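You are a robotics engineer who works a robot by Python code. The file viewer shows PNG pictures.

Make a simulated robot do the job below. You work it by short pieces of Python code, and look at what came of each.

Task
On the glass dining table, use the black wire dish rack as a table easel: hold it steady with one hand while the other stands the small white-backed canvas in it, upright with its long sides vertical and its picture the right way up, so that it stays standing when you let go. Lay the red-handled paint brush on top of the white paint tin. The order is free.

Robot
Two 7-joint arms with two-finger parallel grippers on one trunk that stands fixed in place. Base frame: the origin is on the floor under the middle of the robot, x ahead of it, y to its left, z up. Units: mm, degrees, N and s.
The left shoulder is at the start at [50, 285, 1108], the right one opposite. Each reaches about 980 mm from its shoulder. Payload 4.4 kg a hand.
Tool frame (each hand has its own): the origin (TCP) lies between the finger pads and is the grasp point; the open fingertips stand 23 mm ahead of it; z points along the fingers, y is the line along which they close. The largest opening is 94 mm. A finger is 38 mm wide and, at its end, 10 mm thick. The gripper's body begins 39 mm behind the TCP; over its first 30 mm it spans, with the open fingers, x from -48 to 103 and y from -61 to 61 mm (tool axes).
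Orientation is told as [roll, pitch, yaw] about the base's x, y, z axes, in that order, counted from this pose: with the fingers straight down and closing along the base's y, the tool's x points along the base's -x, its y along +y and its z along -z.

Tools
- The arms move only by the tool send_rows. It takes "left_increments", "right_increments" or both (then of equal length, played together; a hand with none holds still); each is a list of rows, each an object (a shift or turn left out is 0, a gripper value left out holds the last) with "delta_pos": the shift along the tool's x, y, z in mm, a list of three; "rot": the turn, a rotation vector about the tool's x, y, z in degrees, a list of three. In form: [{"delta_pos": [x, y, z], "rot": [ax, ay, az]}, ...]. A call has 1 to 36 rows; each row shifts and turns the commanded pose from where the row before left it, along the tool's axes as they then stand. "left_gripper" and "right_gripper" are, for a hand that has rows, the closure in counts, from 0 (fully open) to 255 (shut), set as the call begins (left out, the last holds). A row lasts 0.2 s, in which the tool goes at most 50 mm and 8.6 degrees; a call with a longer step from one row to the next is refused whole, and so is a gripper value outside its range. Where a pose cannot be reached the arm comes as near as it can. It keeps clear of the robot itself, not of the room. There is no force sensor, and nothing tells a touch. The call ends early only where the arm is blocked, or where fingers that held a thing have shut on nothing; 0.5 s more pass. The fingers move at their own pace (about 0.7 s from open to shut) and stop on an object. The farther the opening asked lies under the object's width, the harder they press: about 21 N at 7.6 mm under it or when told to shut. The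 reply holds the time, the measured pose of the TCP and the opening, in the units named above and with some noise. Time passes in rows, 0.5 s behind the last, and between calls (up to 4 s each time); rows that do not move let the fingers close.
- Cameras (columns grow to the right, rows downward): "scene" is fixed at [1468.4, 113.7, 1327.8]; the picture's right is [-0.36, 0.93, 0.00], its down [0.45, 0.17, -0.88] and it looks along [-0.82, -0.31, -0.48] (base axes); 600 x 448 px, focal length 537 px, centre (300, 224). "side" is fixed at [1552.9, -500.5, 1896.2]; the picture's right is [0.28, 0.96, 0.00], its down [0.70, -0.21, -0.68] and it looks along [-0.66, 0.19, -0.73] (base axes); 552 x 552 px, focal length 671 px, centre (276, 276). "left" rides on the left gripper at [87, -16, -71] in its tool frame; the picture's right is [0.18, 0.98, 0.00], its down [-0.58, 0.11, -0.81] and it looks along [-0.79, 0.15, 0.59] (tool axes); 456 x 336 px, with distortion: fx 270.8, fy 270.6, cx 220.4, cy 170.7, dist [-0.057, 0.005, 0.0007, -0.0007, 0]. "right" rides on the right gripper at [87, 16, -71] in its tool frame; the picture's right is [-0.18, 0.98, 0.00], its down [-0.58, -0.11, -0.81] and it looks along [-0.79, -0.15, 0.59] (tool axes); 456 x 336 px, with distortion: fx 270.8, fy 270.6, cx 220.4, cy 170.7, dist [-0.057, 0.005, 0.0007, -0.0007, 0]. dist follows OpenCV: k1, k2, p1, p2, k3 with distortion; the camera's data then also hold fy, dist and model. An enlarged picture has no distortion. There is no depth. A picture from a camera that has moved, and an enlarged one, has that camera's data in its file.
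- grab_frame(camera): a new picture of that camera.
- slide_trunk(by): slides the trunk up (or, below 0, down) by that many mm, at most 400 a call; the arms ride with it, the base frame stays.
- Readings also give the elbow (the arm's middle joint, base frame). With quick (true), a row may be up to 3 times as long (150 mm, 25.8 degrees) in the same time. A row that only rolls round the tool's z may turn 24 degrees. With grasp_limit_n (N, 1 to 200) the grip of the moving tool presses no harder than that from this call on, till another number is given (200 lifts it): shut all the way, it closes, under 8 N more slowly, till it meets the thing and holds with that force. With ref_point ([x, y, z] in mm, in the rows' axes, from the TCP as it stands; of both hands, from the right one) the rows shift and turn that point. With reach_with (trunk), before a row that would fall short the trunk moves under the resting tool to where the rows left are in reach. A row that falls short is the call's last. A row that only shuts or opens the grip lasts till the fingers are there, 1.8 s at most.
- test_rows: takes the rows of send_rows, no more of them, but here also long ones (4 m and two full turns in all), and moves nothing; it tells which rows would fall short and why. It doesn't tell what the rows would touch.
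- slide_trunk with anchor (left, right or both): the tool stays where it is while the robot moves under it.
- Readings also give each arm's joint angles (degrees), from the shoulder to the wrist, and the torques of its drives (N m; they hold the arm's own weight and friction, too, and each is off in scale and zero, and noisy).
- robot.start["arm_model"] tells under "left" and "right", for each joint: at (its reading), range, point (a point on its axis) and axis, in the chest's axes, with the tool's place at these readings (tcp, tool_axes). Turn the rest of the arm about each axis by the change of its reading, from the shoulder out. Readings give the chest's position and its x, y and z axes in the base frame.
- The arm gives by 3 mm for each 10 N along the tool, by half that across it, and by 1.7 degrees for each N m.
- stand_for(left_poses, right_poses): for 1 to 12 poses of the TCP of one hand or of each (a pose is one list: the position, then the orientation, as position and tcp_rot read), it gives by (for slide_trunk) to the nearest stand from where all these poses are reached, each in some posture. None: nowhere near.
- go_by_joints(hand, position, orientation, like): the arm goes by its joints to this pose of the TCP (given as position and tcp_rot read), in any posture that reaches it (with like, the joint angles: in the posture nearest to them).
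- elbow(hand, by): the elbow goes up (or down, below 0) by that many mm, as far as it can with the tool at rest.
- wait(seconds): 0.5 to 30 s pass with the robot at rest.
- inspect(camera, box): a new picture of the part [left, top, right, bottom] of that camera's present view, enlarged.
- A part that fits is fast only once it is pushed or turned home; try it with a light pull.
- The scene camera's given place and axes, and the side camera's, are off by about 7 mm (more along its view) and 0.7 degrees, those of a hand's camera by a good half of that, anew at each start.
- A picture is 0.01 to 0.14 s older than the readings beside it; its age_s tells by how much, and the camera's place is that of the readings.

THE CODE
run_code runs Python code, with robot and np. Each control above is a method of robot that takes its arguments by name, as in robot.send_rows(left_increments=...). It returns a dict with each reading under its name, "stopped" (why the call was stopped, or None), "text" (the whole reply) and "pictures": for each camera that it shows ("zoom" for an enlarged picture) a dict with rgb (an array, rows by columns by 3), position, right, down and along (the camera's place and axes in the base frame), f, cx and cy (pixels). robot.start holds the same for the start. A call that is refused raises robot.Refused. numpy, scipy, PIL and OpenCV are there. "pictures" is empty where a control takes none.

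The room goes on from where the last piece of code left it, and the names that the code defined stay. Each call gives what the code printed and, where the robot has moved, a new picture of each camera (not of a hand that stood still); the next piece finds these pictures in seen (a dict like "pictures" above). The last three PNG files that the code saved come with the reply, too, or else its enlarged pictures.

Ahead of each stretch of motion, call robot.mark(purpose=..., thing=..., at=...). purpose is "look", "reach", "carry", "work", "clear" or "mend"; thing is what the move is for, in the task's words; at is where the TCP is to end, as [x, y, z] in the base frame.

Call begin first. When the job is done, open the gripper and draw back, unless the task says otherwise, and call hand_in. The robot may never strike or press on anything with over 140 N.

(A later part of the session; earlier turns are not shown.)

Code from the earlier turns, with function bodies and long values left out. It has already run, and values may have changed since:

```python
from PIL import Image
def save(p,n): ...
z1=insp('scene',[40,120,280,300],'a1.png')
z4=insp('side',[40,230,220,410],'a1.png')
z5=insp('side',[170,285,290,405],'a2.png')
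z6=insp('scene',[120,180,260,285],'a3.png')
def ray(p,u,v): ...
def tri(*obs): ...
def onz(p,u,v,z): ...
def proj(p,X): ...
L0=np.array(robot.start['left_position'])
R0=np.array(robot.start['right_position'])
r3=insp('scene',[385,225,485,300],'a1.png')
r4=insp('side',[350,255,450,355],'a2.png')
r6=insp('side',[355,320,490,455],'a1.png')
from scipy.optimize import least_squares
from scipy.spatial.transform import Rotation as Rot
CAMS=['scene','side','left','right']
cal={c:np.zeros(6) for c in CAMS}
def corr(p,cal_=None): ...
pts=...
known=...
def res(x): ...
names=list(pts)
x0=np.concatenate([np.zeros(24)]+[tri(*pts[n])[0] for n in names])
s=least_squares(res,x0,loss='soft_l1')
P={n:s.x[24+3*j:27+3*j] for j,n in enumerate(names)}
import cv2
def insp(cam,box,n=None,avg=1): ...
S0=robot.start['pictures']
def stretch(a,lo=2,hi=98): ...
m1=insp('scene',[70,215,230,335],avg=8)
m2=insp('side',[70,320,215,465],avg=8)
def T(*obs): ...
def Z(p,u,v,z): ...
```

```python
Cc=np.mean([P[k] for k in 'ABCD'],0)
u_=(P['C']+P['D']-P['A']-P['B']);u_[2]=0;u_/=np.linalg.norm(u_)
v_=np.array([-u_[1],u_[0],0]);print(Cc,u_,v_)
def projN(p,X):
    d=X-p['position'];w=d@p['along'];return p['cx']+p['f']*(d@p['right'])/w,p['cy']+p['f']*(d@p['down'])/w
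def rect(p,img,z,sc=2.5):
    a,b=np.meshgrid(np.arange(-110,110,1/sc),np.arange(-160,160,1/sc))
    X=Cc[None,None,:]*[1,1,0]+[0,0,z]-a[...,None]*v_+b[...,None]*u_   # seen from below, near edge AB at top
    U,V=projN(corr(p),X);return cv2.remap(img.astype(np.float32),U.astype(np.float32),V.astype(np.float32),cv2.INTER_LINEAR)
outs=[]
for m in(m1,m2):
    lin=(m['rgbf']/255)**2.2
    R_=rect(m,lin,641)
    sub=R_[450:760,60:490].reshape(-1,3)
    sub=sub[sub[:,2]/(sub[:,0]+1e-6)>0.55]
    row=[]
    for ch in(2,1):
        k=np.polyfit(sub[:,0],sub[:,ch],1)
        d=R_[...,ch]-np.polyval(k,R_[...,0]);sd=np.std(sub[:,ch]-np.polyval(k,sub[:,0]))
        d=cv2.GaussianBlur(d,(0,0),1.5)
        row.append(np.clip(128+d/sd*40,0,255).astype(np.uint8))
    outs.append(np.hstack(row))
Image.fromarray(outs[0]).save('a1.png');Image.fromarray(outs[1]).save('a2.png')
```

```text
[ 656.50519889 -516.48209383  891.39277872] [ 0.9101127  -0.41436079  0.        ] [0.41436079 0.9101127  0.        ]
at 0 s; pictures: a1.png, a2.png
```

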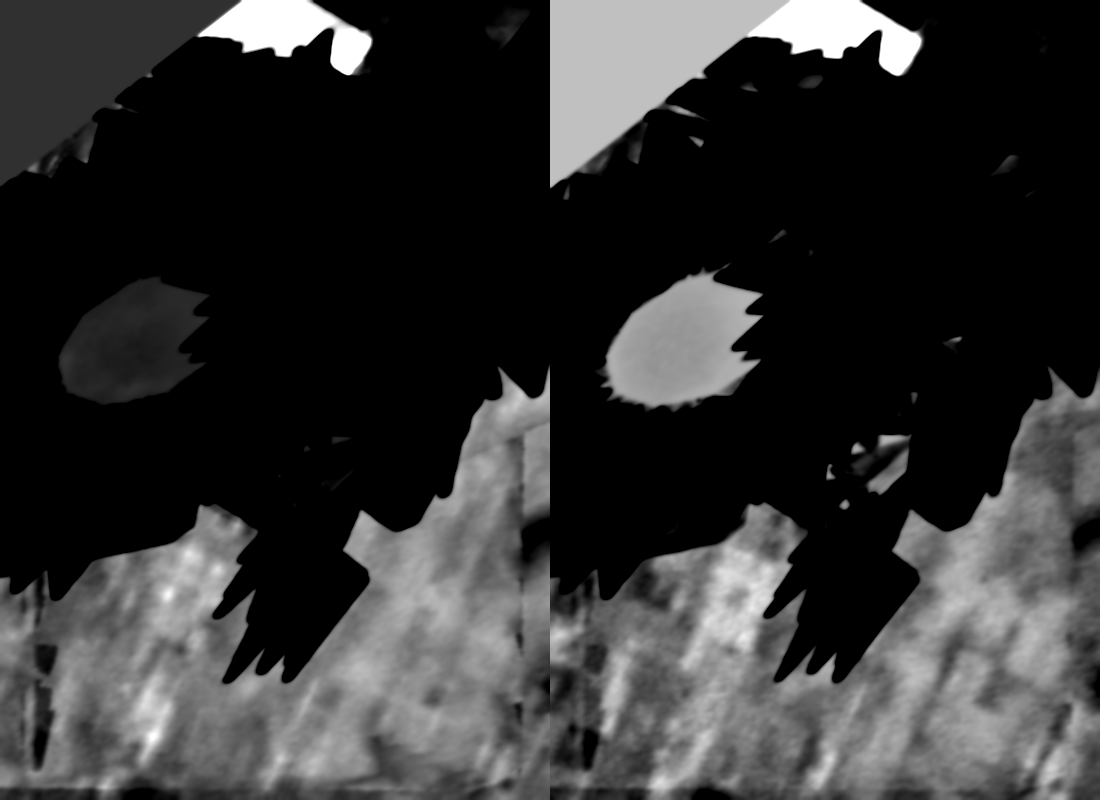

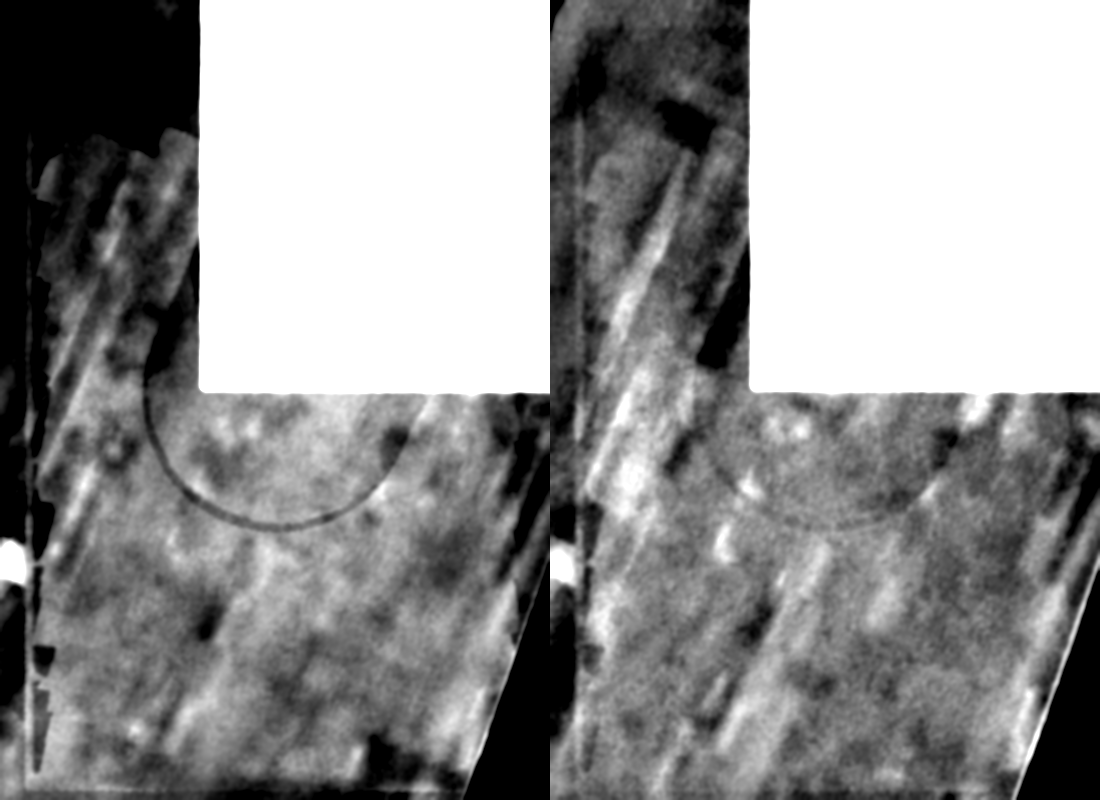

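```python
AM=robot.start['arm_model']
RB=np.diag([-1.,1,-1])
def RofE(e): return Rot.from_euler('xyz',e,degrees=True).as_matrix()@RB
def EofR(R): return Rot.from_matrix(R@RB).as_euler('xyz',degrees=True)
def fk(h,q,chest=np.array([0.5,-1.2,1108.2]),full=False):
    m=AM[h];R=np.eye(3);t=np.zeros(3);pts_=[]
    for i in range(7):
        a=np.array(m['axis'][i]);p=np.array(m['point'][i])
        pts_.append(R@p+t+chest)
        Ri=Rot.from_rotvec(a/np.linalg.norm(a)*np.radians(q[i]-m['at'][i])).as_matrix()
        t=t+R@(p-Ri@p);R=R@Ri
    X=R@np.array(m['tcp'])+t+chest;Rt=R@np.array(m['tool_axes']).T
    return (X,Rt,np.array(pts_)) if full else (X,Rt)
def ik(h,X,R,q0,chest=np.array([0.5,-1.2,1108.2])):
    rg=np.array(AM[h]['range']);q0=np.clip(q0,rg[:,0]+.01,rg[:,1]-.01)
    def f(q):
        x,r=fk(h,q,chest);return np.concatenate([x-X,np.degrees(Rot.from_matrix(r@R.T).as_rotvec())*4,(q-q0)*0.03])
    s=least_squares(f,q0,bounds=(rg[:,0],rg[:,1]));return s.x,np.linalg.norm(s.fun[:6])
def Rzy(z,y):
    z=np.array(z,float);z/=np.linalg.norm(z);y=np.array(y,float);y-=z*(y@z);y/=np.linalg.norm(y);return np.array([np.cross(y,z),y,z]).T
from scipy.spatial.transform import Slerp
def seg(a,b,n):
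    sl=Slerp([0,1],Rot.from_matrix([a[1],b[1]]))
    return [(np.array(a[0])*(1-t)+np.array(b[0])*t,sl(t).as_matrix()) for t in np.arange(1,n+1)/n]
def follow(h,poses,q,show=5):
    for i,(X,R) in enumerate(poses):
        q,e=ik(h,X,R,q)
        if (i+1)%show==0 or i==len(poses)-1: print(i,X.round(),q.round(),round(e,1),'elbow',fk(h,q,full=True)[2][3].round())
    return q
qR=np.array(robot.start['right_joint angles']);qL=np.array(robot.start['left_joint angles'])
G=Cc*[1,1,0]+[0,0,884]-v_*(96.5-12)
for nm,yd in(('a',[0,0,-1]),('b',[0,0,1])):
    print(nm)
    Rg=Rzy(v_,yd)
    pre=(G-v_*100+[0,0,-50],Rg)
    q=follow('right',seg((R0,RB),pre,15)+seg(pre,(G,Rg),5),qR)
    for s_ in(1,-1):
        print(' place',s_)
        follow('right',seg((G,Rg),(np.array([737,-120,990.]),Rzy([0,1,0],[s_,0,0])),10),q)
```

```text
a
4 [ 544. -543. 1029.] [ 150.   84. -147.  118. -110.   57. -172.] 45.4 elbow [  91. -703. 1145.]
9 [ 562. -614.  931.] [  -6.   99.  -21.   97. -161.  -27. -170.] 0.0 elbow [  75. -702. 1165.]
14 [ 580. -684.  834.] [ -66.  103.   32.   68. -164.  -72. -172.] 172.6 elbow [ 152. -693. 1135.]
19 [ 621. -593.  884.] [ -66.  108.   37.   74. -164.  -65. -172.] 150.9 elbow [ 185. -682. 1151.]
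 place 1
4 [ 679. -357.  937.] [ -66.  127.   48.   82. -164.  -48. -172.] 297.8 elbow [ 298. -613. 1204.]
9 [ 737. -120.  990.] [ -50.  147.   45.  102. -164.   -2. -172.] 424.5 elbow [ 334. -503. 1331.]
 place -1
4 [ 679. -357.  937.] [ -66.  134.   27.   81. -139.  -64. -172.] 19.2 elbow [ 332. -580. 1214.]
9 [ 737. -120.  990.] [ -66.  147.   41.   86. -132.  -50. -128.] 73.3 elbow [ 385. -504. 1241.]
b
4 [ 544. -543. 1029.] [  75.   81.  -65.   95.  -65.   85. -158.] 0.0 elbow [ 136. -698. 1094.]
9 [ 562. -614.  931.] [  20.   67.   -7.   78.  -55.   85. -172.] 0.0 elbow [ 126. -672.  959.]
14 [ 580. -684.  834.] [  33.   32.   41.   51.  -89.  115. -172.] 11.6 elbow [ 252. -519.  822.]
19 [ 621. -593.  884.] [  34.   23.   39.   65.  -91.  111. -164.] 0.0 elbow [ 280. -461.  802.]
 place 1
4 [ 679. -357.  937.] [  38.    6.   25.   80.  -99.  107. -109.] 0.0 elbow [ 322. -340.  792.]
9 [ 737. -120.  990.] [  48.  -11.   16.   70. -106.  101.  -66.] 0.0 elbow [ 370. -212.  845.]
 place -1
4 [ 679. -357.  937.] [  33.    8.   22.   89.  -90.   98. -172.] 94.0 elbow [ 294. -352.  772.]
9 [ 737. -120.  990.] [  89.   32. -106.   70. -164.  -55. -109.] 0.0 elbow [ 415. -496. 1095.]
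at 0 s; pictures: none, as the robot has not moved
```

```python
Rg=Rzy(v_,[0,0,-1])
pre=(G-v_*100+[0,0,-50],Rg)
for q0 in ([70,70,-60,60,-20,90,-20],[50,60,-30,60,-20,90,-20],[40,40,0,60,-50,90,0]):
    q,e=ik('right',*pre,np.array(q0,float));print(q.round(),e,fk('right',q,full=True)[2][3].round())
    q=follow('right',seg(pre,(G,Rg),5),q)
    for s_ in(1,-1):
        print(' place',s_)
        follow('right',seg((G,Rg),(np.array([737,-120,990.]),Rzy([0,1,0],[s_,0,0])),10),q)
# left options
for nm,X,yaw in (('near rail',[592,70,792],90),('near rail',[592,70,792],-90),('near rail',[592,-35,792],-90),('far',[850,80,792],90),('far',[850,80,792],-90)):
    print(nm,yaw);follow('left',seg((L0,RB),(np.array(X,float),RofE([0,0,yaw])),10),qL)
```

```text
[ 45.  67. -63.  48.  -1.  89. -23.] 0.007372641051330073 [ 182. -667.  988.]
4 [ 621. -593.  884.] [ 48.  69. -62.  65.  -2.  74. -18.] 0.0 elbow [ 178. -673. 1005.]
 place 1
4 [ 679. -357.  937.] [ 51.  54. -56.  78. -13.  61. -52.] 0.0 elbow [ 260. -618.  956.]
9 [ 737. -120.  990.] [ 63.  29. -58.  70. -32.  58. -82.] 0.0 elbow [ 390. -477.  949.]
 place -1
4 [ 679. -357.  937.] [ 66.  58. -76.  80. -11.  57.  38.] 0.0 elbow [ 268. -634. 1016.]
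9 [ 737. -120.  990.] [ 78.  33. -86.  70.  -4.  54.  82.] 0.0 elbow [ 405. -501. 1035.]
[ 32.  63. -35.  48. -17.  90. -15.] 0.0025439646120773043 [ 172. -654.  945.]
4 [ 621. -593.  884.] [ 33.  64. -35.  65. -17.  75.  -9.] 0.0 elbow [ 169. -659.  954.]
 place 1
4 [ 679. -357.  937.] [ 40.  47. -34.  78. -31.  65. -41.] 0.0 elbow [ 252. -585.  892.]
9 [ 737. -120.  990.] [ 55.  23. -41.  70. -50.  65. -73.] 0.0 elbow [ 381. -440.  898.]
 place -1
4 [ 679. -357.  937.] [ 52.  55. -54.  80. -27.  60.  47.] 0.0 elbow [ 259. -621.  962.]
9 [ 737. -120.  990.] [ 68.  32. -68.  70. -22.  56.  93.] 0.0 elbow [ 395. -490.  980.]
[ 25.  49.   4.  48. -49.  98.  -3.] 0.003440298371630637 [ 185. -605.  870.]
4 [ 621. -593.  884.] [ 24.  46.   3.  65. -50.  86.   7.] 0.0 elbow [ 184. -591.  851.]
 place 1
4 [ 679. -357.  937.] [ 32.  28.  -3.  78. -61.  80. -26.] 0.0 elbow [ 263. -485.  805.]
9 [ 737. -120.  990.] [ 48.  10. -16.  70. -75.  79. -66.] 0.0 elbow [ 371. -355.  845.]
 place -1
4 [ 679. -357.  937.] [ 36.  41. -20.  80. -55.  72.  63.] 0.0 elbow [ 257. -554.  859.]
9 [ 737. -120.  990.] [ 54.  22. -37.  70. -54.  67. 108.] 0.0 elbow [ 379. -430.  888.]
near rail 90
4 [616.  38. 941.] [  70.   15.  -64.   88.   69. -109.  110.] 0.0 elbow [440. 376. 979.]
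9 [592.  70. 792.] [  55.   19.  -64.   91.   57. -102.  151.] 0.0 elbow [385. 405. 884.]
near rail -90
4 [616.  38. 941.] [  75.   17.  -70.   88.   75. -104.   22.] 0.0 elbow [ 446.  388. 1010.]
9 [592.  70. 792.] [ 67.  23. -81.  91.  69. -90. -24.] 0.0 elbow [415. 429. 958.]
near rail -90
4 [616. -14. 941.] [  76.   11.  -72.   83.   74. -104.   24.] 0.0 elbow [ 456.  342. 1015.]
9 [592. -35. 792.] [ 69.  10. -83.  82.  69. -90. -20.] 0.0 elbow [441. 336. 960.]
far 90
4 [745.  43. 941.] [  78.    7.  -66.   58.   67. -102.   91.] 0.0 elbow [ 462.  315. 1026.]
9 [850.  80. 792.] [ 78. -12. -65.   6.  61. -79. 107.] 15.2 elbow [ 451.  182. 1030.]
far -90
4 [745.  43. 941.] [ 80.   8. -72.  58.  73. -99.   3.] 0.0 elbow [ 464.  323. 1045.]
9 [850.  80. 792.] [ 78. -11. -75.   6.  72. -78. -73.] 15.2 elbow [ 451.  182. 1030.]
at 0 s; pictures: none, as the robot has not moved
```

```python
cmd={'left':(L0.copy(),RofE(robot.start['left_tcp_rot'])),'right':(R0.copy(),RofE(robot.start['right_tcp_rot']))}
def rows_of(start,poses):
    X,R=start;out=[]
    for X2,R2 in poses:
        out.append({'delta_pos':[float(a) for a in R.T@(X2-X)],'rot':[float(a) for a in np.degrees(Rot.from_matrix(R.T@R2).as_rotvec())]});X,R=X2,R2
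    return out
def timed(dense,n=None,vmax=42,wmax=8.0,ramp=0.2):
    # dense: list of poses incl. start; trapezoid timing
    d=[max(np.linalg.norm(b[0]-a[0])/vmax,np.degrees(Rot.from_matrix(a[1].T@b[1]).magnitude())/wmax,1e-6) for a,b in zip(dense,dense[1:])]
    s=np.concatenate([[0],np.cumsum(d)])
    if n is None: n=max(2,int(np.ceil(s[-1]/(1-ramp))))
    t=np.linspace(0,1,2001);vel=np.minimum(1,np.minimum(t,1-t)/ramp+1e-3);c=np.cumsum(vel);c=(c-c[0])/(c[-1]-c[0])
    ss=np.clip(np.interp(np.arange(1,n+1)/n,t,c)*s[-1],0,s[-1])
    sl=Slerp(s,Rot.from_matrix([p[1] for p in dense]));Xs=np.array([p[0] for p in dense])
    return [(np.array([np.interp(a,s,Xs[:,k]) for k in range(3)]),sl(a).as_matrix()) for a in ss]
def bez(ctrl,t):
    c=[np.array(a,float) for a in ctrl]
    while len(c)>1:c=[a*(1-t)+b*t for a,b in zip(c,c[1:])]
    return c[0]
def sstep(t,a,b): x=np.clip((t-a)/(b-a),0,1);return x*x*(3-2*x)
def curve(start,ctrl,Rend,a=0,b=1,N=80):
    sl=Slerp([0,1],Rot.from_matrix([start[1],Rend]))
    return [(bez([start[0]]+list(ctrl),t),sl(sstep(t,a,b)).as_matrix()) for t in np.linspace(0,1,N)]
last=None
def go(left=None,right=None,test=False,**kw):
    global last
    if left is not None: kw['left_increments']=rows_of(cmd['left'],left)
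    if right is not None: kw['right_increments']=rows_of(cmd['right'],right)
    if test: r=robot.test_rows(**kw);print(r['text']);return r
    r=robot.send_rows(**kw);last=r;print(r['text'],'| stopped',r['stopped'])
    for h,p in(('left',left),('right',right)):
        if p is not None:
            cmd[h]=p[-1] if not r['stopped'] else (np.array(r[h+'_position']),RofE(r[h+'_tcp_rot']))
            print(h,'err',(np.array(r[h+'_position'])-p[-1][0]).round(1),np.degrees(Rot.from_matrix(RofE(r[h+'_tcp_rot'])@p[-1][1].T).as_rotvec()).round(2))
    return r
def boxpts(x,y,z,n=5): return np.array(np.meshgrid(np.linspace(*x,n),np.linspace(*y,n),np.linspace(*z,n))).reshape(3,-1).T
HAND=np.vstack([boxpts((-19,19),(47,60),(-39,23)),boxpts((-19,19),(-60,-47),(-39,23)),boxpts((-50,120),(-65,65),(-130,-39)),boxpts((-60,60),(-60,60),(-220,-130))])
def dist_canvas(X,R):
    W=HAND@R.T+X-[Cc[0],Cc[1],884];l=np.abs(W@np.array([u_,v_,[0,0,1]]).T)-[148,97,8];return np.linalg.norm(np.maximum(l,0),axis=1).min()
a=np.radians(22)
Rlook=Rzy(v_*np.cos(a)+u_*np.sin(a),[0,0,-1]);Xlook=G-v_*110+u_*15+[0,0,-55]
qlook,e=ik('right',Xlook,Rlook,np.array([45,67,-63,48,-1,70,-23.]));print(Xlook,qlook.round(),e)
dense=[(bez([R0,[540,-700,1110],[570,-715,960],Xlook],t),Rot.from_matrix(fk('right',qR*(1-t)+qlook*t)[1]).as_matrix()) for t in np.linspace(0,1,60)]
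dense[0]=cmd['right'];dense[-1]=(Xlook,Rlook)
pr=timed(dense,wmax=8.3,ramp=0.15);print(len(pr),[round(dist_canvas(*p)) for p in pr])
follow('right',pr,qR)
RL=RofE([0,0,-90])
pl=timed(curve(cmd['left'],[[600,55,1000],[595,58,850]],RL,0,.9),n=len(pr))
go(pl,pr,test=True);
```

```text
[ 589.56371561 -699.71442672  829.        ] [ 36.  74. -60.  60.  14.  64. -30.] 0.01298380547348126
31 [210, 207, 202, 195, 188, 182, 177, 173, 169, 166, 156, 145, 133, 121, 110, 100, 91, 85, 82, 80, 78, 80, 83, 85, 82, 76, 72, 70, 69, 69, 69]
4 [ 532. -544. 1115.] [  88.   72.  -64.   91.  -73.  115. -139.] 0.0 elbow [ 198. -680. 1111.]
9 [ 543. -631. 1075.] [  89.   73.  -75.   69.  -52.  115. -123.] 0.0 elbow [ 191. -683. 1110.]
14 [ 556. -678. 1019.] [ 81.  72. -79.  54. -32. 113. -98.] 0.0 elbow [ 201. -678. 1089.]
19 [ 569. -699.  953.] [ 71.  72. -82.  48. -11. 103. -72.] 0.0 elbow [ 195. -678. 1061.]
24 [ 581. -704.  882.] [ 61.  74. -85.  53.   9.  83. -48.] 0.0 elbow [ 170. -684. 1043.]
29 [ 589. -700.  831.] [ 54.  75. -87.  60.  24.  66. -35.] 0.0 elbow [ 153. -688. 1036.]
30 [ 590. -700.  829.] [ 54.  75. -87.  60.  25.  66. -35.] 0.0 elbow [ 152. -688. 1036.]
every row is in reach
at 0 s; pictures: scene, side
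```

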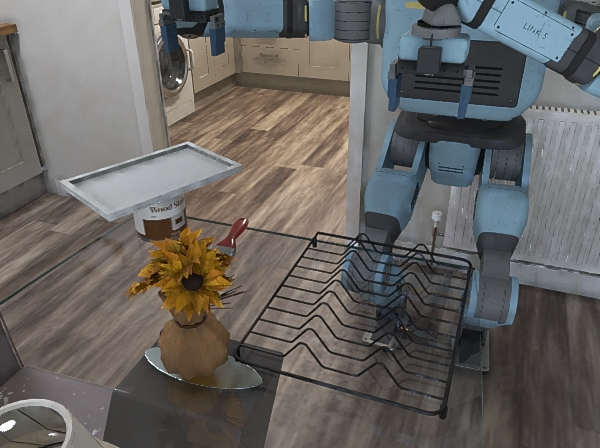

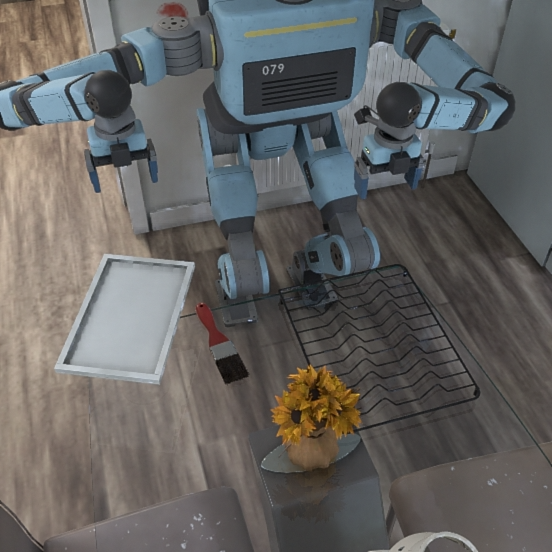

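```python
robot.mark(purpose='reach',thing='small white-backed canvas',at=[float(x) for x in Xlook])
go(pl,pr,left_gripper=195,right_gripper=0);
k1=insp('right',[90,0,370,206],'a1.png')
```

```text
time_s: 6.7
left_position: [594.8, 58.0, 852.0]
left_tcp_rot: [-0.1, 0.0, -90.0]
left_gripper_width: 22.2
left_joint angles: [77.9, 22.3, -86.9, 91.9, 78.9, -88.9, -20.5]
left_joint torques: [28.01, -1.02, 11.93, 2.13, -0.22, -0.19, -0.22]
left_elbow: [439.1, 427.7, 1024.9]
right_position: [590.2, -698.9, 829.3]
right_tcp_rot: [-90.0, -0.2, 133.7]
right_gripper_width: 94.1
right_joint angles: [52.3, 75.3, -83.8, 60.0, 23.3, 66.0, -34.1]
right_joint torques: [15.94, 14.98, 9.84, -1.34, 0.66, 0.53, -0.06]
right_elbow: [151.3, -686.8, 1031.1]
left joints allow a turn about the tool's z of: [150.0, -200.0]
right joints allow a turn about the tool's z of: [210.0, -140.0]
trunk travel left (down, up): [-187.0, 376.0]
chest position: [-0.3, -0.4, 1106.2]
chest axes: [[1.0, 0.0, 0.0], [0.0, 1.0, 0.0], [0.0, 0.0, 1.0]] | stopped None
left err [-0.2  0.   2. ] [-0.   0.1 -0. ]
right err [0.6 0.8 0.3] [0.14 0.14 0.18]
at 7 s; pictures: scene, right, left, side, a1.png
```

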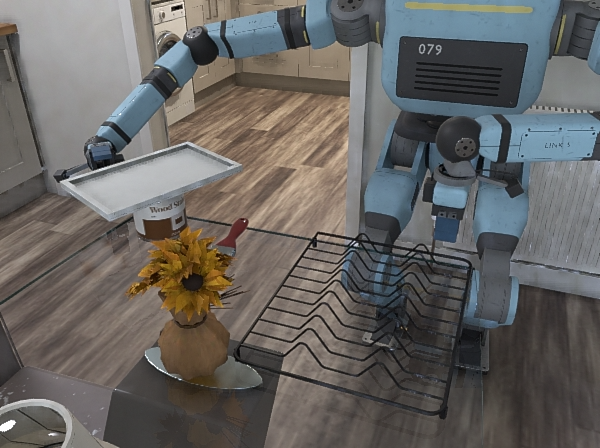

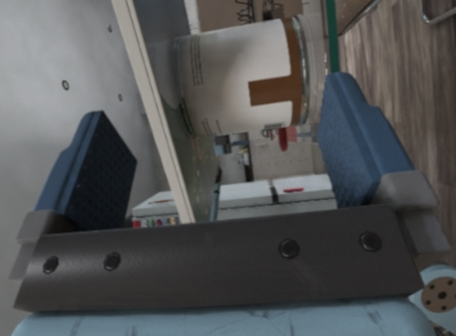

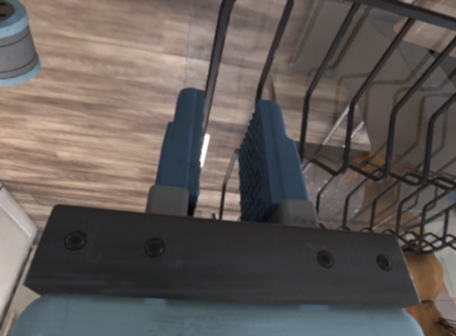

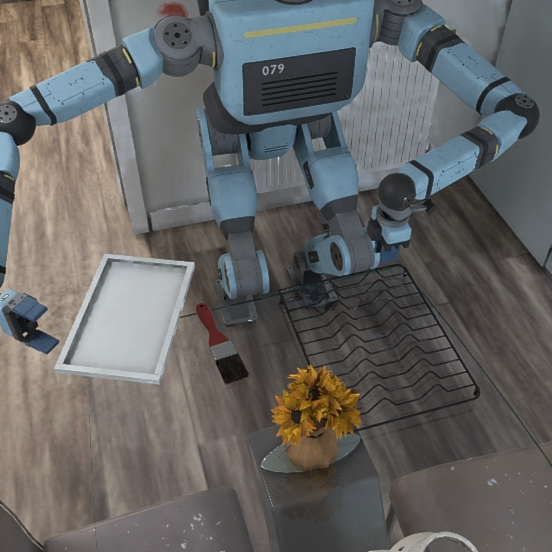

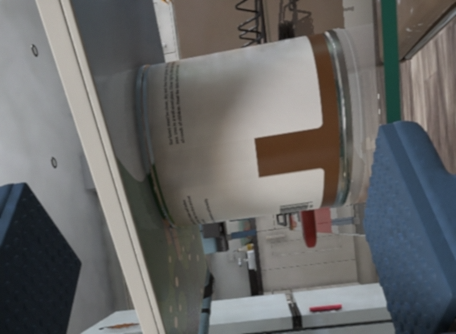

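```python
tiles=[insp('right',b,avg=3) for b in([110,0,230,88],[125,70,245,158],[140,135,260,223])]
acc=None
for t in tiles:
    im=rect(t,t['rgbf'],876);mk=rect(t,np.ones_like(t['rgbf']),876)
    acc=(im,mk) if acc is None else (acc[0]+im,acc[1]+mk)
im=acc[0]/np.maximum(acc[1],1e-3)
Image.fromarray(np.clip(im*2.2,0,255).astype(np.uint8)[::-1,::-1]).save('a1.png')  # far edge on top
Image.fromarray(np.clip(np.vstack([t['rgbf'] for t in tiles])*1.8,0,255).astype(np.uint8)).save('a2.png')
l1=insp('left',[140,0,380,177],'a3.png')
```

```text
at 7 s; pictures: a1.png, a2.png, a3.png
```

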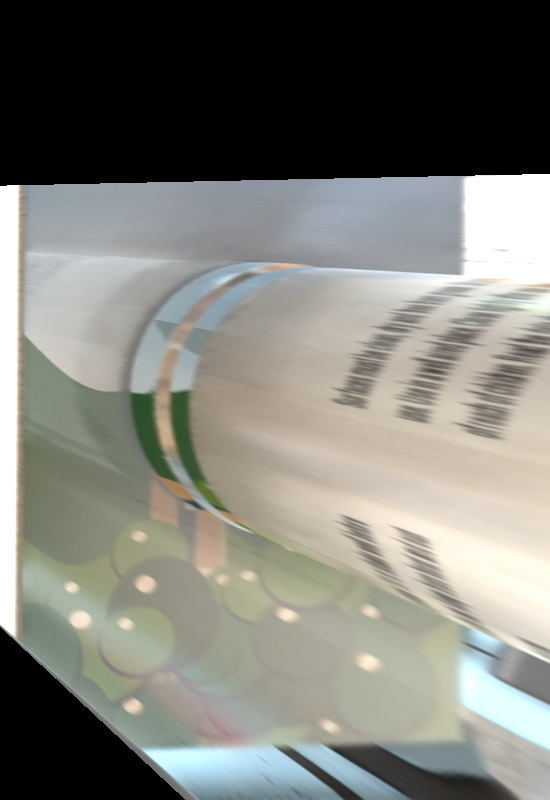

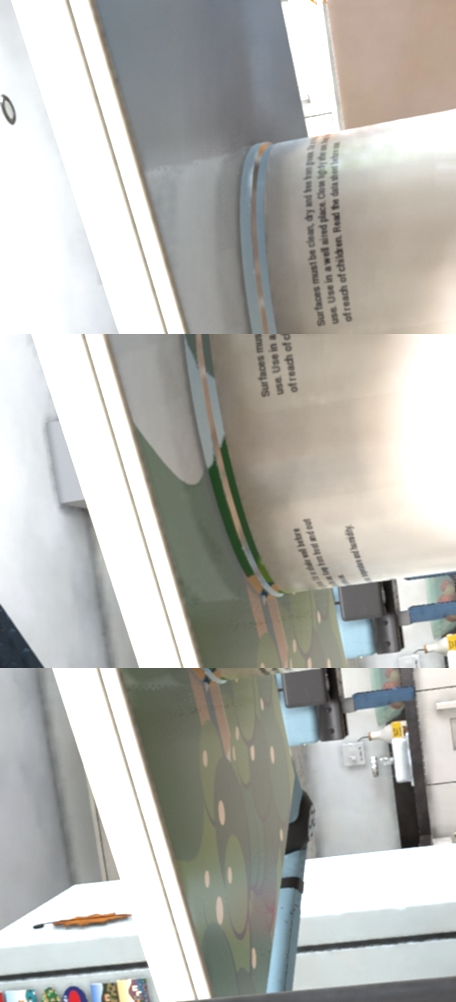

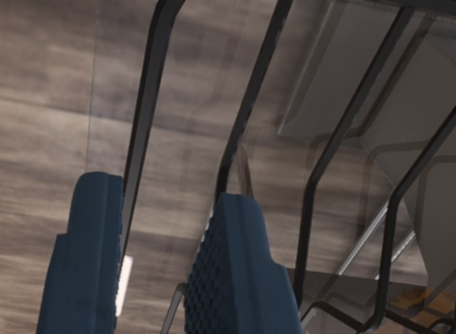

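```python
print('rail',[Z(l1,u,v,784) for u,v in((156,50),(143,120),(132,180))])
print('wire1',[Z(l1,u,v,783) for u,v in((283,5),(255,80),(226,160))])
print('wire2',[Z(l1,u,v,783) for u,v in((405,12),(312,182))])
print('rail from fixed',Z(r3,400,196,784),Z(r3,300,175,784),Z(r4,200,66,784),Z(r4,60,96,784))
for zz in(876,891):
    print([proj(corr(k1),Cc*[1,1,0]+[0,0,zz]-96.7*v_+u_*s).round() for s in(60,0,-60)])
h1=insp('scene',[410,180,500,270],'a1.png')
h2=insp('side',[350,215,440,305],'a2.png')
```

```text
rail [array([588.5,  83. , 784. ]), array([588.6,  61.6, 784. ]), array([588.7,  38.5, 784. ])]
wire1 [array([619. ,  99.9, 783. ]), array([618.8,  79.7, 783. ]), array([618.8,  51.9, 783. ])]
wire2 [array([651.2, 104.3, 783. ]), array([651.4,  49. , 783. ])]
rail from fixed [596.9  73.4 784. ] [595.3  42.7 784. ] [594.7  68.1 784. ] [594.2   5.4 784. ]
[array([95., 74.]), array([133., 206.]), array([161., 304.])]
[array([62., 80.]), array([104., 210.]), array([135., 306.])]
at 7 s; pictures: a1.png, a2.png
```

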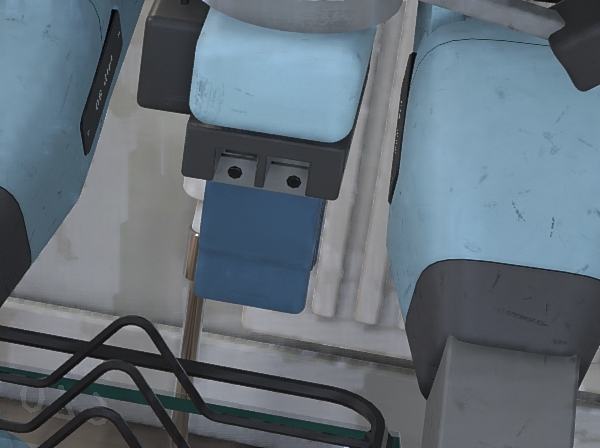

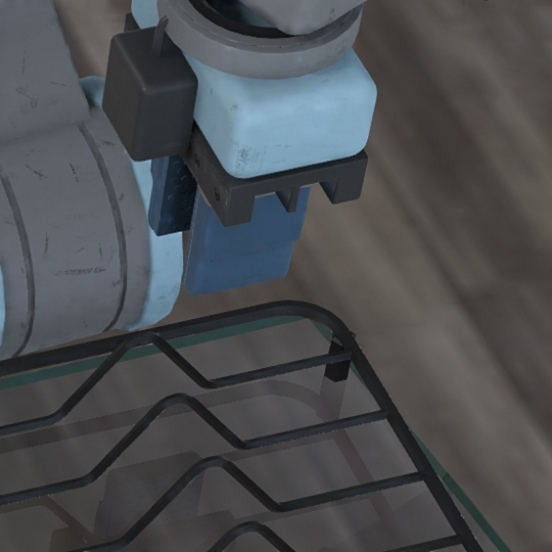

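```python
def up(p,n,s=2): Image.fromarray(p['rgb']).resize((p['rgb'].shape[1]*s,p['rgb'].shape[0]*s),Image.BICUBIC).save(n)
l2=insp('left',[165,70,295,166]);up(l2,'a1.png')
l3=insp('left',[270,100,456,237]);up(l3,'a2.png')
h3=insp('side',[0,285,92,377],'a3.png')
```

```text
at 7 s; pictures: a1.png, a2.png, a3.png
```

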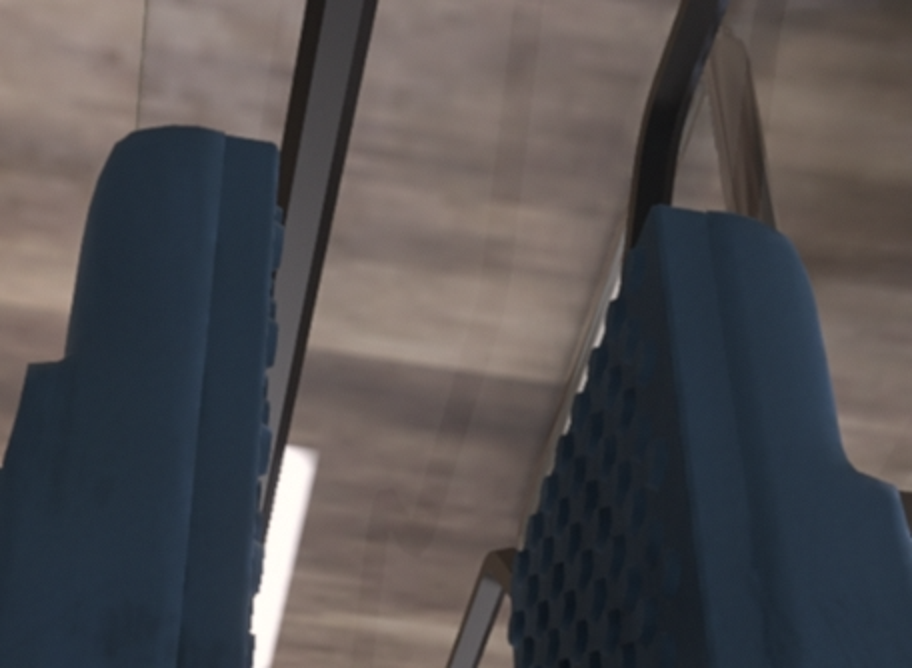

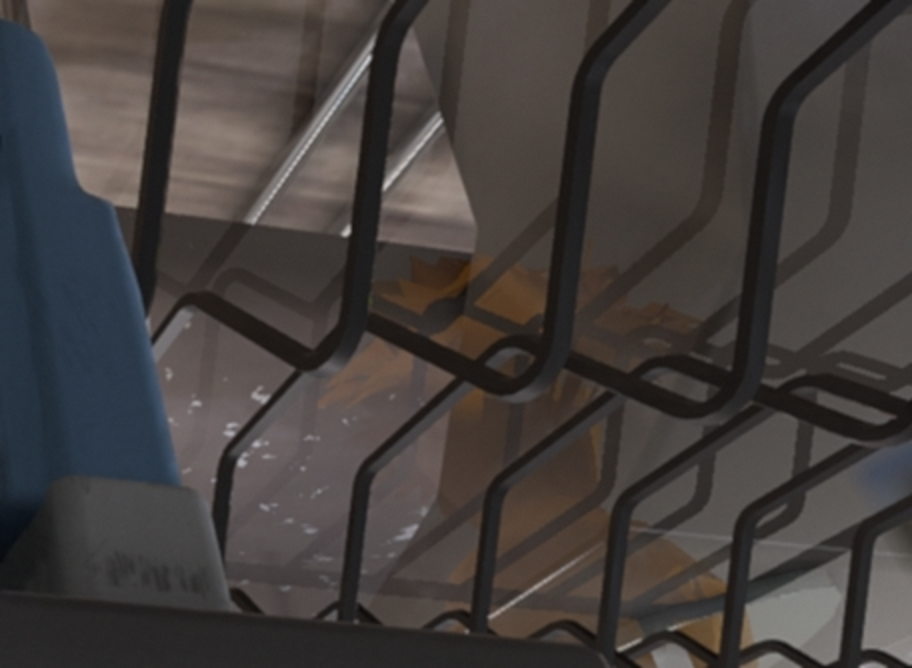

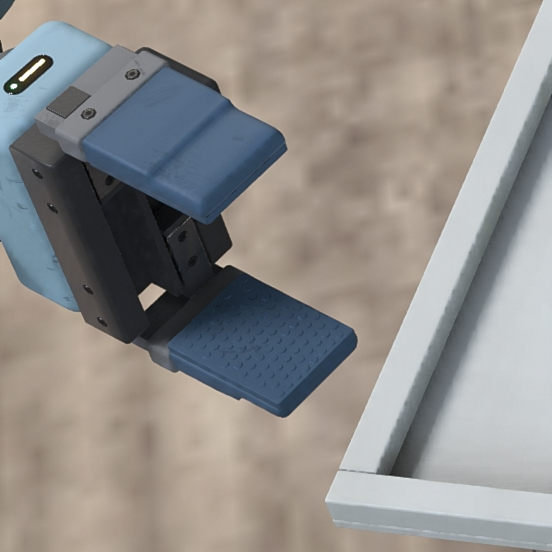

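```python
l4=insp('left',[280,0,456,130]);up(l4,'a1.png')
k2=insp('right',[60,40,380,276]);up(k2,'a2.png')
l5=insp('left',[60,50,400,300]);up(l5,'a3.png')
```

```text
at 7 s; pictures: a1.png, a2.png, a3.png
```

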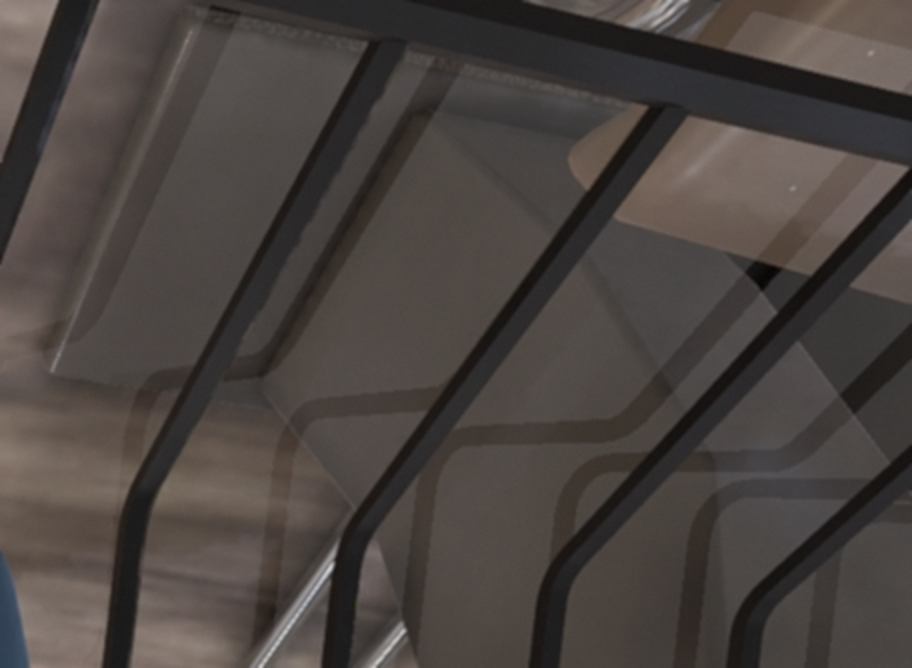

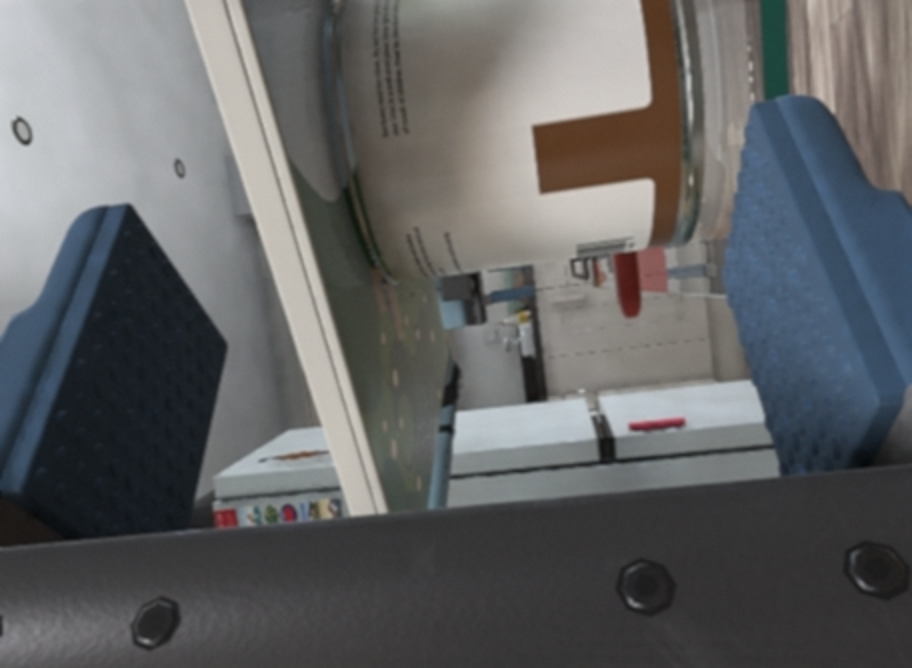

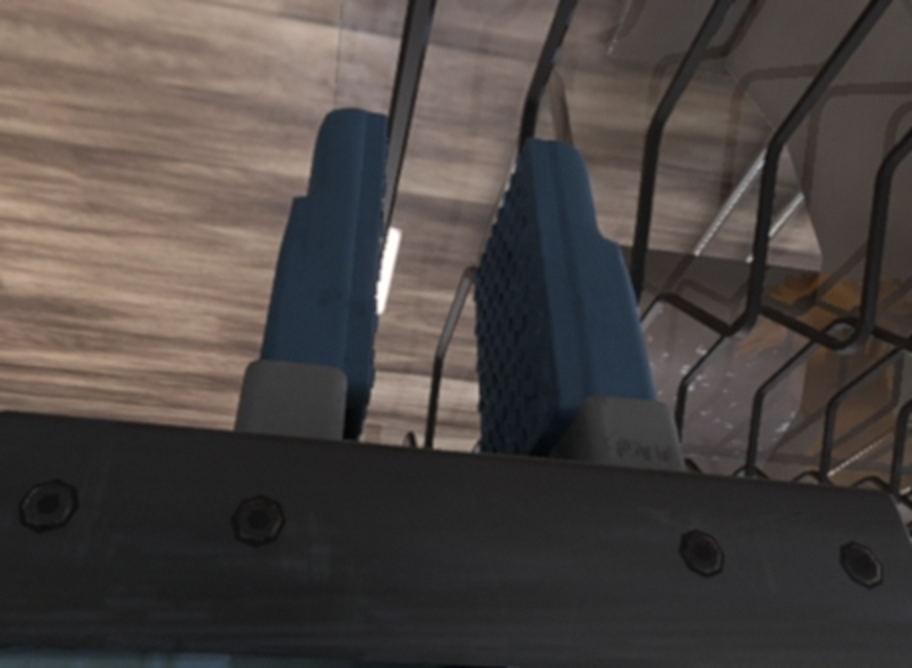

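```python
def pose_of(r,h): return np.array(r[h+'_position']),RofE(r[h+'_tcp_rot'])
def W(pose,t): return pose[0]+pose[1]@np.array(t,float)
L1=pose_of(last,'left');R1=pose_of(last,'right');Ls=pose_of(robot.start,'left');Rs=pose_of(robot.start,'right')
def toolpose(p):
    # tool pose implied by the picture's own camera data
    s=-1 if p['cam']=='left' else 1
    Mt=RB.T@np.array([S0['right'][k] for k in('right','down','along')]).T
    if s<0: Mt=np.diag([1,-1,1])@Mt@np.diag([-1,1,1])
    M=np.array([p['right'],p['down'],p['along']]).T;R=M@Mt.T
    return p['position']-R@[86.5,16.4*s,-71.4],R
print(toolpose(l2)[0],L1[0],toolpose(k2)[0],R1[0],toolpose(S0['left'])[0],L0,toolpose(S0['right'])[0],R0)
for n,o in dict(eL2=(l4,387,40),eL3=(l4,670,105),bL2b=(l4,140,495),pL3=(l3,325,360),pL4=(l3,522,388),pL5=(l3,706,408)).items():
    pts[n]=pts[n][:2]+[(o[0],o[1]/2,o[2]/2)]
pts['bL3b']=[(r3,276,344),(r4,251,236),(l4,177.5,267.5)];pts['bL4b']=[(r3,256,406),(r4,285,294),(l4,279,287.5)]
names=list(pts)
known=known[:8]+[(h1,250,305,W(L1,[0,20,22.5])),(h2,240,285,W(L1,[0,20,22.5])),(h3,279,408,W(R1,[18,47.5,22.5])),(h3,354,333,W(R1,[-18,47.5,22.5]))]
hk=[(l2,138.5,72.5,[1,-11.6]),(l2,328,102.5,[1,11.6]),(k2,64.5,102.5,[1,-47.5]),(k2,377,51.5,[1,47.5]),(k2,113.5,173,[-1,-47.5]),(k2,362,134,[-1,47.5]),
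(S0['left'],115,77,[1,-47.5]),(S0['left'],334,113,[1,47.5]),(S0['left'],302,163,[-1,47.5]),(S0['left'],124,137,[-1,-47.5])]
sc=[(l5,24,252.5,-1,1),(l5,129,260,-1,0),(l5,351,276.5,1,0),(l5,430.5,282,1,1),(k2,78,311,-1,0),(k2,322.5,293,1,0),(k2,438.5,284.5,1,1),(S0['right'],51,264,-1,1)]
def res2(x):
    c={k:x[6*i:6*i+6] for i,k in enumerate(CAMS)};e=x[-6:]
    out=list(res(x[:-6]))+[(e[0]-18.5)/.7,(e[1]-22.7)/.7]
    for p,u,v,(sx,y) in hk: out+=list((proj(corr(p,c),W(toolpose(p),[sx*e[0],y,e[1]]))-[u,v])/(p['f']/270))
    for p,u,v,sy,j in sc: out+=list((proj(corr(p,c),W(toolpose(p),[e[2],sy*e[4+j],e[3]]))-[u,v])/(p['f']/270))
    return np.array(out)
x0=np.concatenate([np.zeros(24)]+[T(*pts[n])[0] for n in names]+[[18.5,22.7,28,-50,23,42]])
s=least_squares(res2,x0,loss='soft_l1');print(s.x[-6:],np.abs(s.fun).max(),s.fun[-60:].round(1))
for i,k in enumerate(CAMS): cal[k]=s.x[6*i:6*i+6];print(k,cal[k].round(2))
P={n:s.x[24+3*j:27+3*j] for j,n in enumerate(names)}
for n in names: print(n,P[n].round(1))
zr=P['bL2b'][2]+1
print('rail',[Z(l1,u,v,zr) for u,v in((156,50),(143,120),(132,180))],Z(r3,400,196,zr),Z(r4,200,66,zr))
```

```text
[595.49842765  56.35127508 850.21605595] [594.8  58.  852. ] [ 589.93210995 -698.74985544  830.08463591] [ 590.2 -698.9  829.3] [ 640.44772599    6.28861055 1091.4492352 ] [ 640.5    6.4 1090.1] [ 526.5952089  -472.30156734 1127.00369588] [ 526.3 -472.5 1126. ]
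[ 18.13409581  22.4620007   25.7616221  -48.08827746  21.37291916
  38.98292653] 4.496941424055346 [-0.6 -0.   0.6  0.1  0.3 -0.   1.7  0.3  1.3  0.3 -0.3  0.5 -0.6  0.2
  0.1 -0.5  0.8 -0.7  0.1 -0.3 -0.3  0.1 -0.5 -0.3  0.5  0.3 -0.7  0.3
  0.9 -0.6 -0.7  0.5  0.4 -0.7  0.4  4.5  0.8 -0.2  0.7 -0.6 -0.7 -1.3
 -0.3  1.4  0.2 -0.4 -0.  -0.1 -0.5  0.1 -0.2  0.5 -0.2 -0.2  0.1 -0.1
 -0.  -0.1 -0.4  0.4]
scene [ 7.2   2.09  0.62 -0.4  -0.8   0.39]
side [ 2.38  2.51 12.99  0.36  0.52 -0.06]
left [-0.92 -1.22 -1.    0.48 -0.11 -0.47]
right [ 0.43 -0.85  1.25  0.56  0.44  0.29]
pR1 [620.4 -91.1 817.5]
pR2 [653.2 -91.  818.1]
pR3 [684.4 -90.9 817.2]
pR4 [715.9 -90.9 817.1]
pR5 [747.8 -90.6 817.3]
pR6 [779.2 -90.5 817. ]
pL1 [621.6  18.8 817.7]
pL2 [653.2  18.9 817.7]
pL3 [681.9  18.3 815.7]
pL4 [713.7  18.1 815.6]
pL5 [745.   17.8 814.9]
pL11 [936.5  19.3 814.7]
pL10 [905.3  19.7 815.4]
pL9 [873.6  19.7 815.1]
pR11 [936.1 -90.1 814.7]
pR10 [905.  -90.3 815.3]
pR9 [873.1 -90.6 815.3]
eL10 [904.9 106.4 780.8]
eL9 [872.9 106.5 780.9]
eL8 [841.2 106.5 781.2]
eL7 [809.5 106.4 780.9]
eL2 [650.5 105.8 781.6]
eL3 [682.4 105.9 781.4]
eR1 [ 617.6 -187.7  781.1]
eR2 [ 649.8 -187.5  781.5]
eR3 [ 681.8 -187.5  781.5]
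eR4 [ 713.6 -187.3  781.3]
rc [ 586.3 -191.5  783. ]
A [ 483.4 -543.9  893.9]
B [ 557.2 -367.4  890.6]
C [ 828.6 -488.2  890.4]
D [ 750.5 -665.5  891.6]
Cb [ 828.2 -489.4  876.9]
hole [ 578.1 -365.1  775. ]
ferr [ 689.  -328.4  774.1]
footR [ 607.3 -190.6  757. ]
bR2a [ 648.7 -121.2  780.3]
bR2b [649.3 -59.9 780.8]
bL2a [648.4 -11.4 780.2]
bL2b [650.8  50.1 781.2]
bL3b [682.4  49.6 781.6]
bL4b [714.2  49.3 781.8]
rail [array([589.5,  83.3, 782.2]), array([589.6,  62.4, 782.2]), array([589.8,  40. , 782.2])] [591.   72.2 782.2] [588.9  67.1 782.2]
at 7 s; pictures: none, as the robot has not moved
```

```python
Cc=np.mean([P[k] for k in 'ABCD'],0)
u_=(P['C']+P['D']-P['A']-P['B']);u_[2]=0;u_/=np.linalg.norm(u_);v_=np.array([-u_[1],u_[0],0]);print(Cc,u_,[np.linalg.norm(P[a]-P[b]).round(1) for a,b in('AB','BC','CD','DA')])
def onplane(p,u,v,X0,n):
    o,d=ray(corr(p),u,v);return o+d*((np.array(X0)-o)@n)/(d@n)
for uv in((187,0),(346,515),(241,0),(388,512)): print(onplane(k2,uv[0]/2,uv[1]/2,Cc-96*v_,v_).round(1))
print('far lower edge',onplane(tiles[0],283,0,Cc+96*v_,v_).round(1),onplane(tiles[0],308,138,Cc+96*v_,v_).round(1))
G=Cc*[1,1,0]+[0,0,885]-v_*(96-11)
Rg=Rzy(v_,[0,0,-1])
pr=timed(curve(cmd['right'],[G-v_*95+u_*3+[0,0,-5],G-v_*70,G-v_*45,G],Rg,0,.62),vmax=28,wmax=5)
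pl=timed(curve(cmd['left'],[[589.5,58,840],[589.5,58,825],[589.5,58,791]],RL),n=len(pr))
print(len(pr),[round(dist_canvas(*p)) for p in pr]);go(pl,pr,test=True);
```

```text
[ 654.89160384 -516.23967346  891.60491063] [ 0.91191698 -0.41037474  0.        ] [np.float64(191.4), np.float64(297.1), np.float64(193.8), np.float64(293.5)]
[ 675.3 -630.7  891.8]
[ 524.6 -562.9  894.3]
[ 673.3 -629.8  878.7]
[ 524.2 -562.7  879.1]
far lower edge [ 778.1 -466.4  878.2] [ 739.8 -449.2  879.3]
9 [67, 60, 56, 53, 50, 44, 38, 34, 27]
every row is in reach
at 7 s; pictures: scene, side
```

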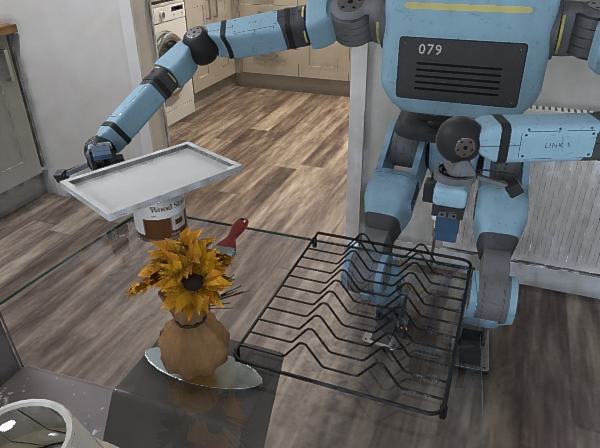

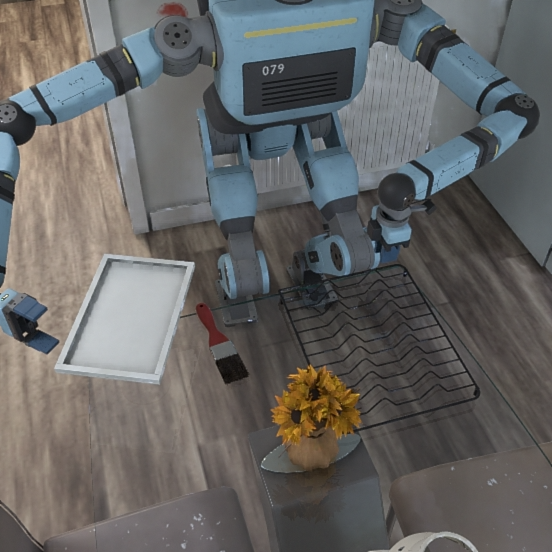

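```python
G[2]=885.5
pr=timed(curve(cmd['right'],[G-v_*95+u_*3+[0,0,-5],G-v_*70,G-v_*45,G],Rg,0,.62),vmax=25,wmax=5)
pl=timed(curve(cmd['left'],[[589.5,58,840],[589.5,58,825],[589.5,58,791]],RL),n=len(pr))
print([( round((p[0]-G)@v_),round(p[0][2]-G[2])) for p in pr])
robot.mark(purpose='reach',thing='small white-backed canvas',at=[float(x) for x in G])
go(pl,pr,right_gripper=80);
k3=insp('right',[100,0,380,206]);up(k3,'a1.png')
l6=insp('left',[130,20,350,182]);up(l6,'a2.png')
```

```text
[(-108, -51), (-102, -36), (-93, -22), (-86, -15), (-78, -9), (-67, -4), (-46, -1), (-23, 0), (-6, 0), (0, 0)]
time_s: 9.2
left_position: [589.6, 58.5, 792.0]
left_tcp_rot: [-0.1, 0.0, -90.0]
left_gripper_width: 22.2
left_joint angles: [73.5, 21.9, -89.1, 90.5, 74.7, -85.0, -20.8]
left_joint torques: [27.12, -0.66, 11.91, 2.42, -0.23, -0.19, -0.18]
left_elbow: [432.4, 418.6, 996.0]
right_position: [620.9, -593.3, 886.0]
right_tcp_rot: [-90.0, -0.1, 155.7]
right_gripper_width: 64.0
right_joint angles: [62.6, 71.0, -84.5, 64.4, 7.6, 74.2, -23.1]
right_joint torques: [19.21, 10.88, 10.59, -0.08, 0.85, 0.34, -0.03]
right_elbow: [191.6, -675.9, 1036.1]
left joints allow a turn about the tool's z of: [150.0, -210.0]
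right joints allow a turn about the tool's z of: [200.0, -160.0]
trunk travel left (down, up): [-187.0, 376.0]
chest position: [0.7, 0.8, 1107.9]
chest axes: [[1.0, 0.0001, 0.0001], [-0.0001, 1.0, 0.0], [-0.0001, 0.0, 1.0]] | stopped None
left err [0.1 0.5 1. ] [-0.   0.1 -0. ]
right err [0.9 0.5 0.5] [ 0.04  0.09 -0.07]
at 9 s; pictures: scene, right, left, side, a1.png, a2.png
```

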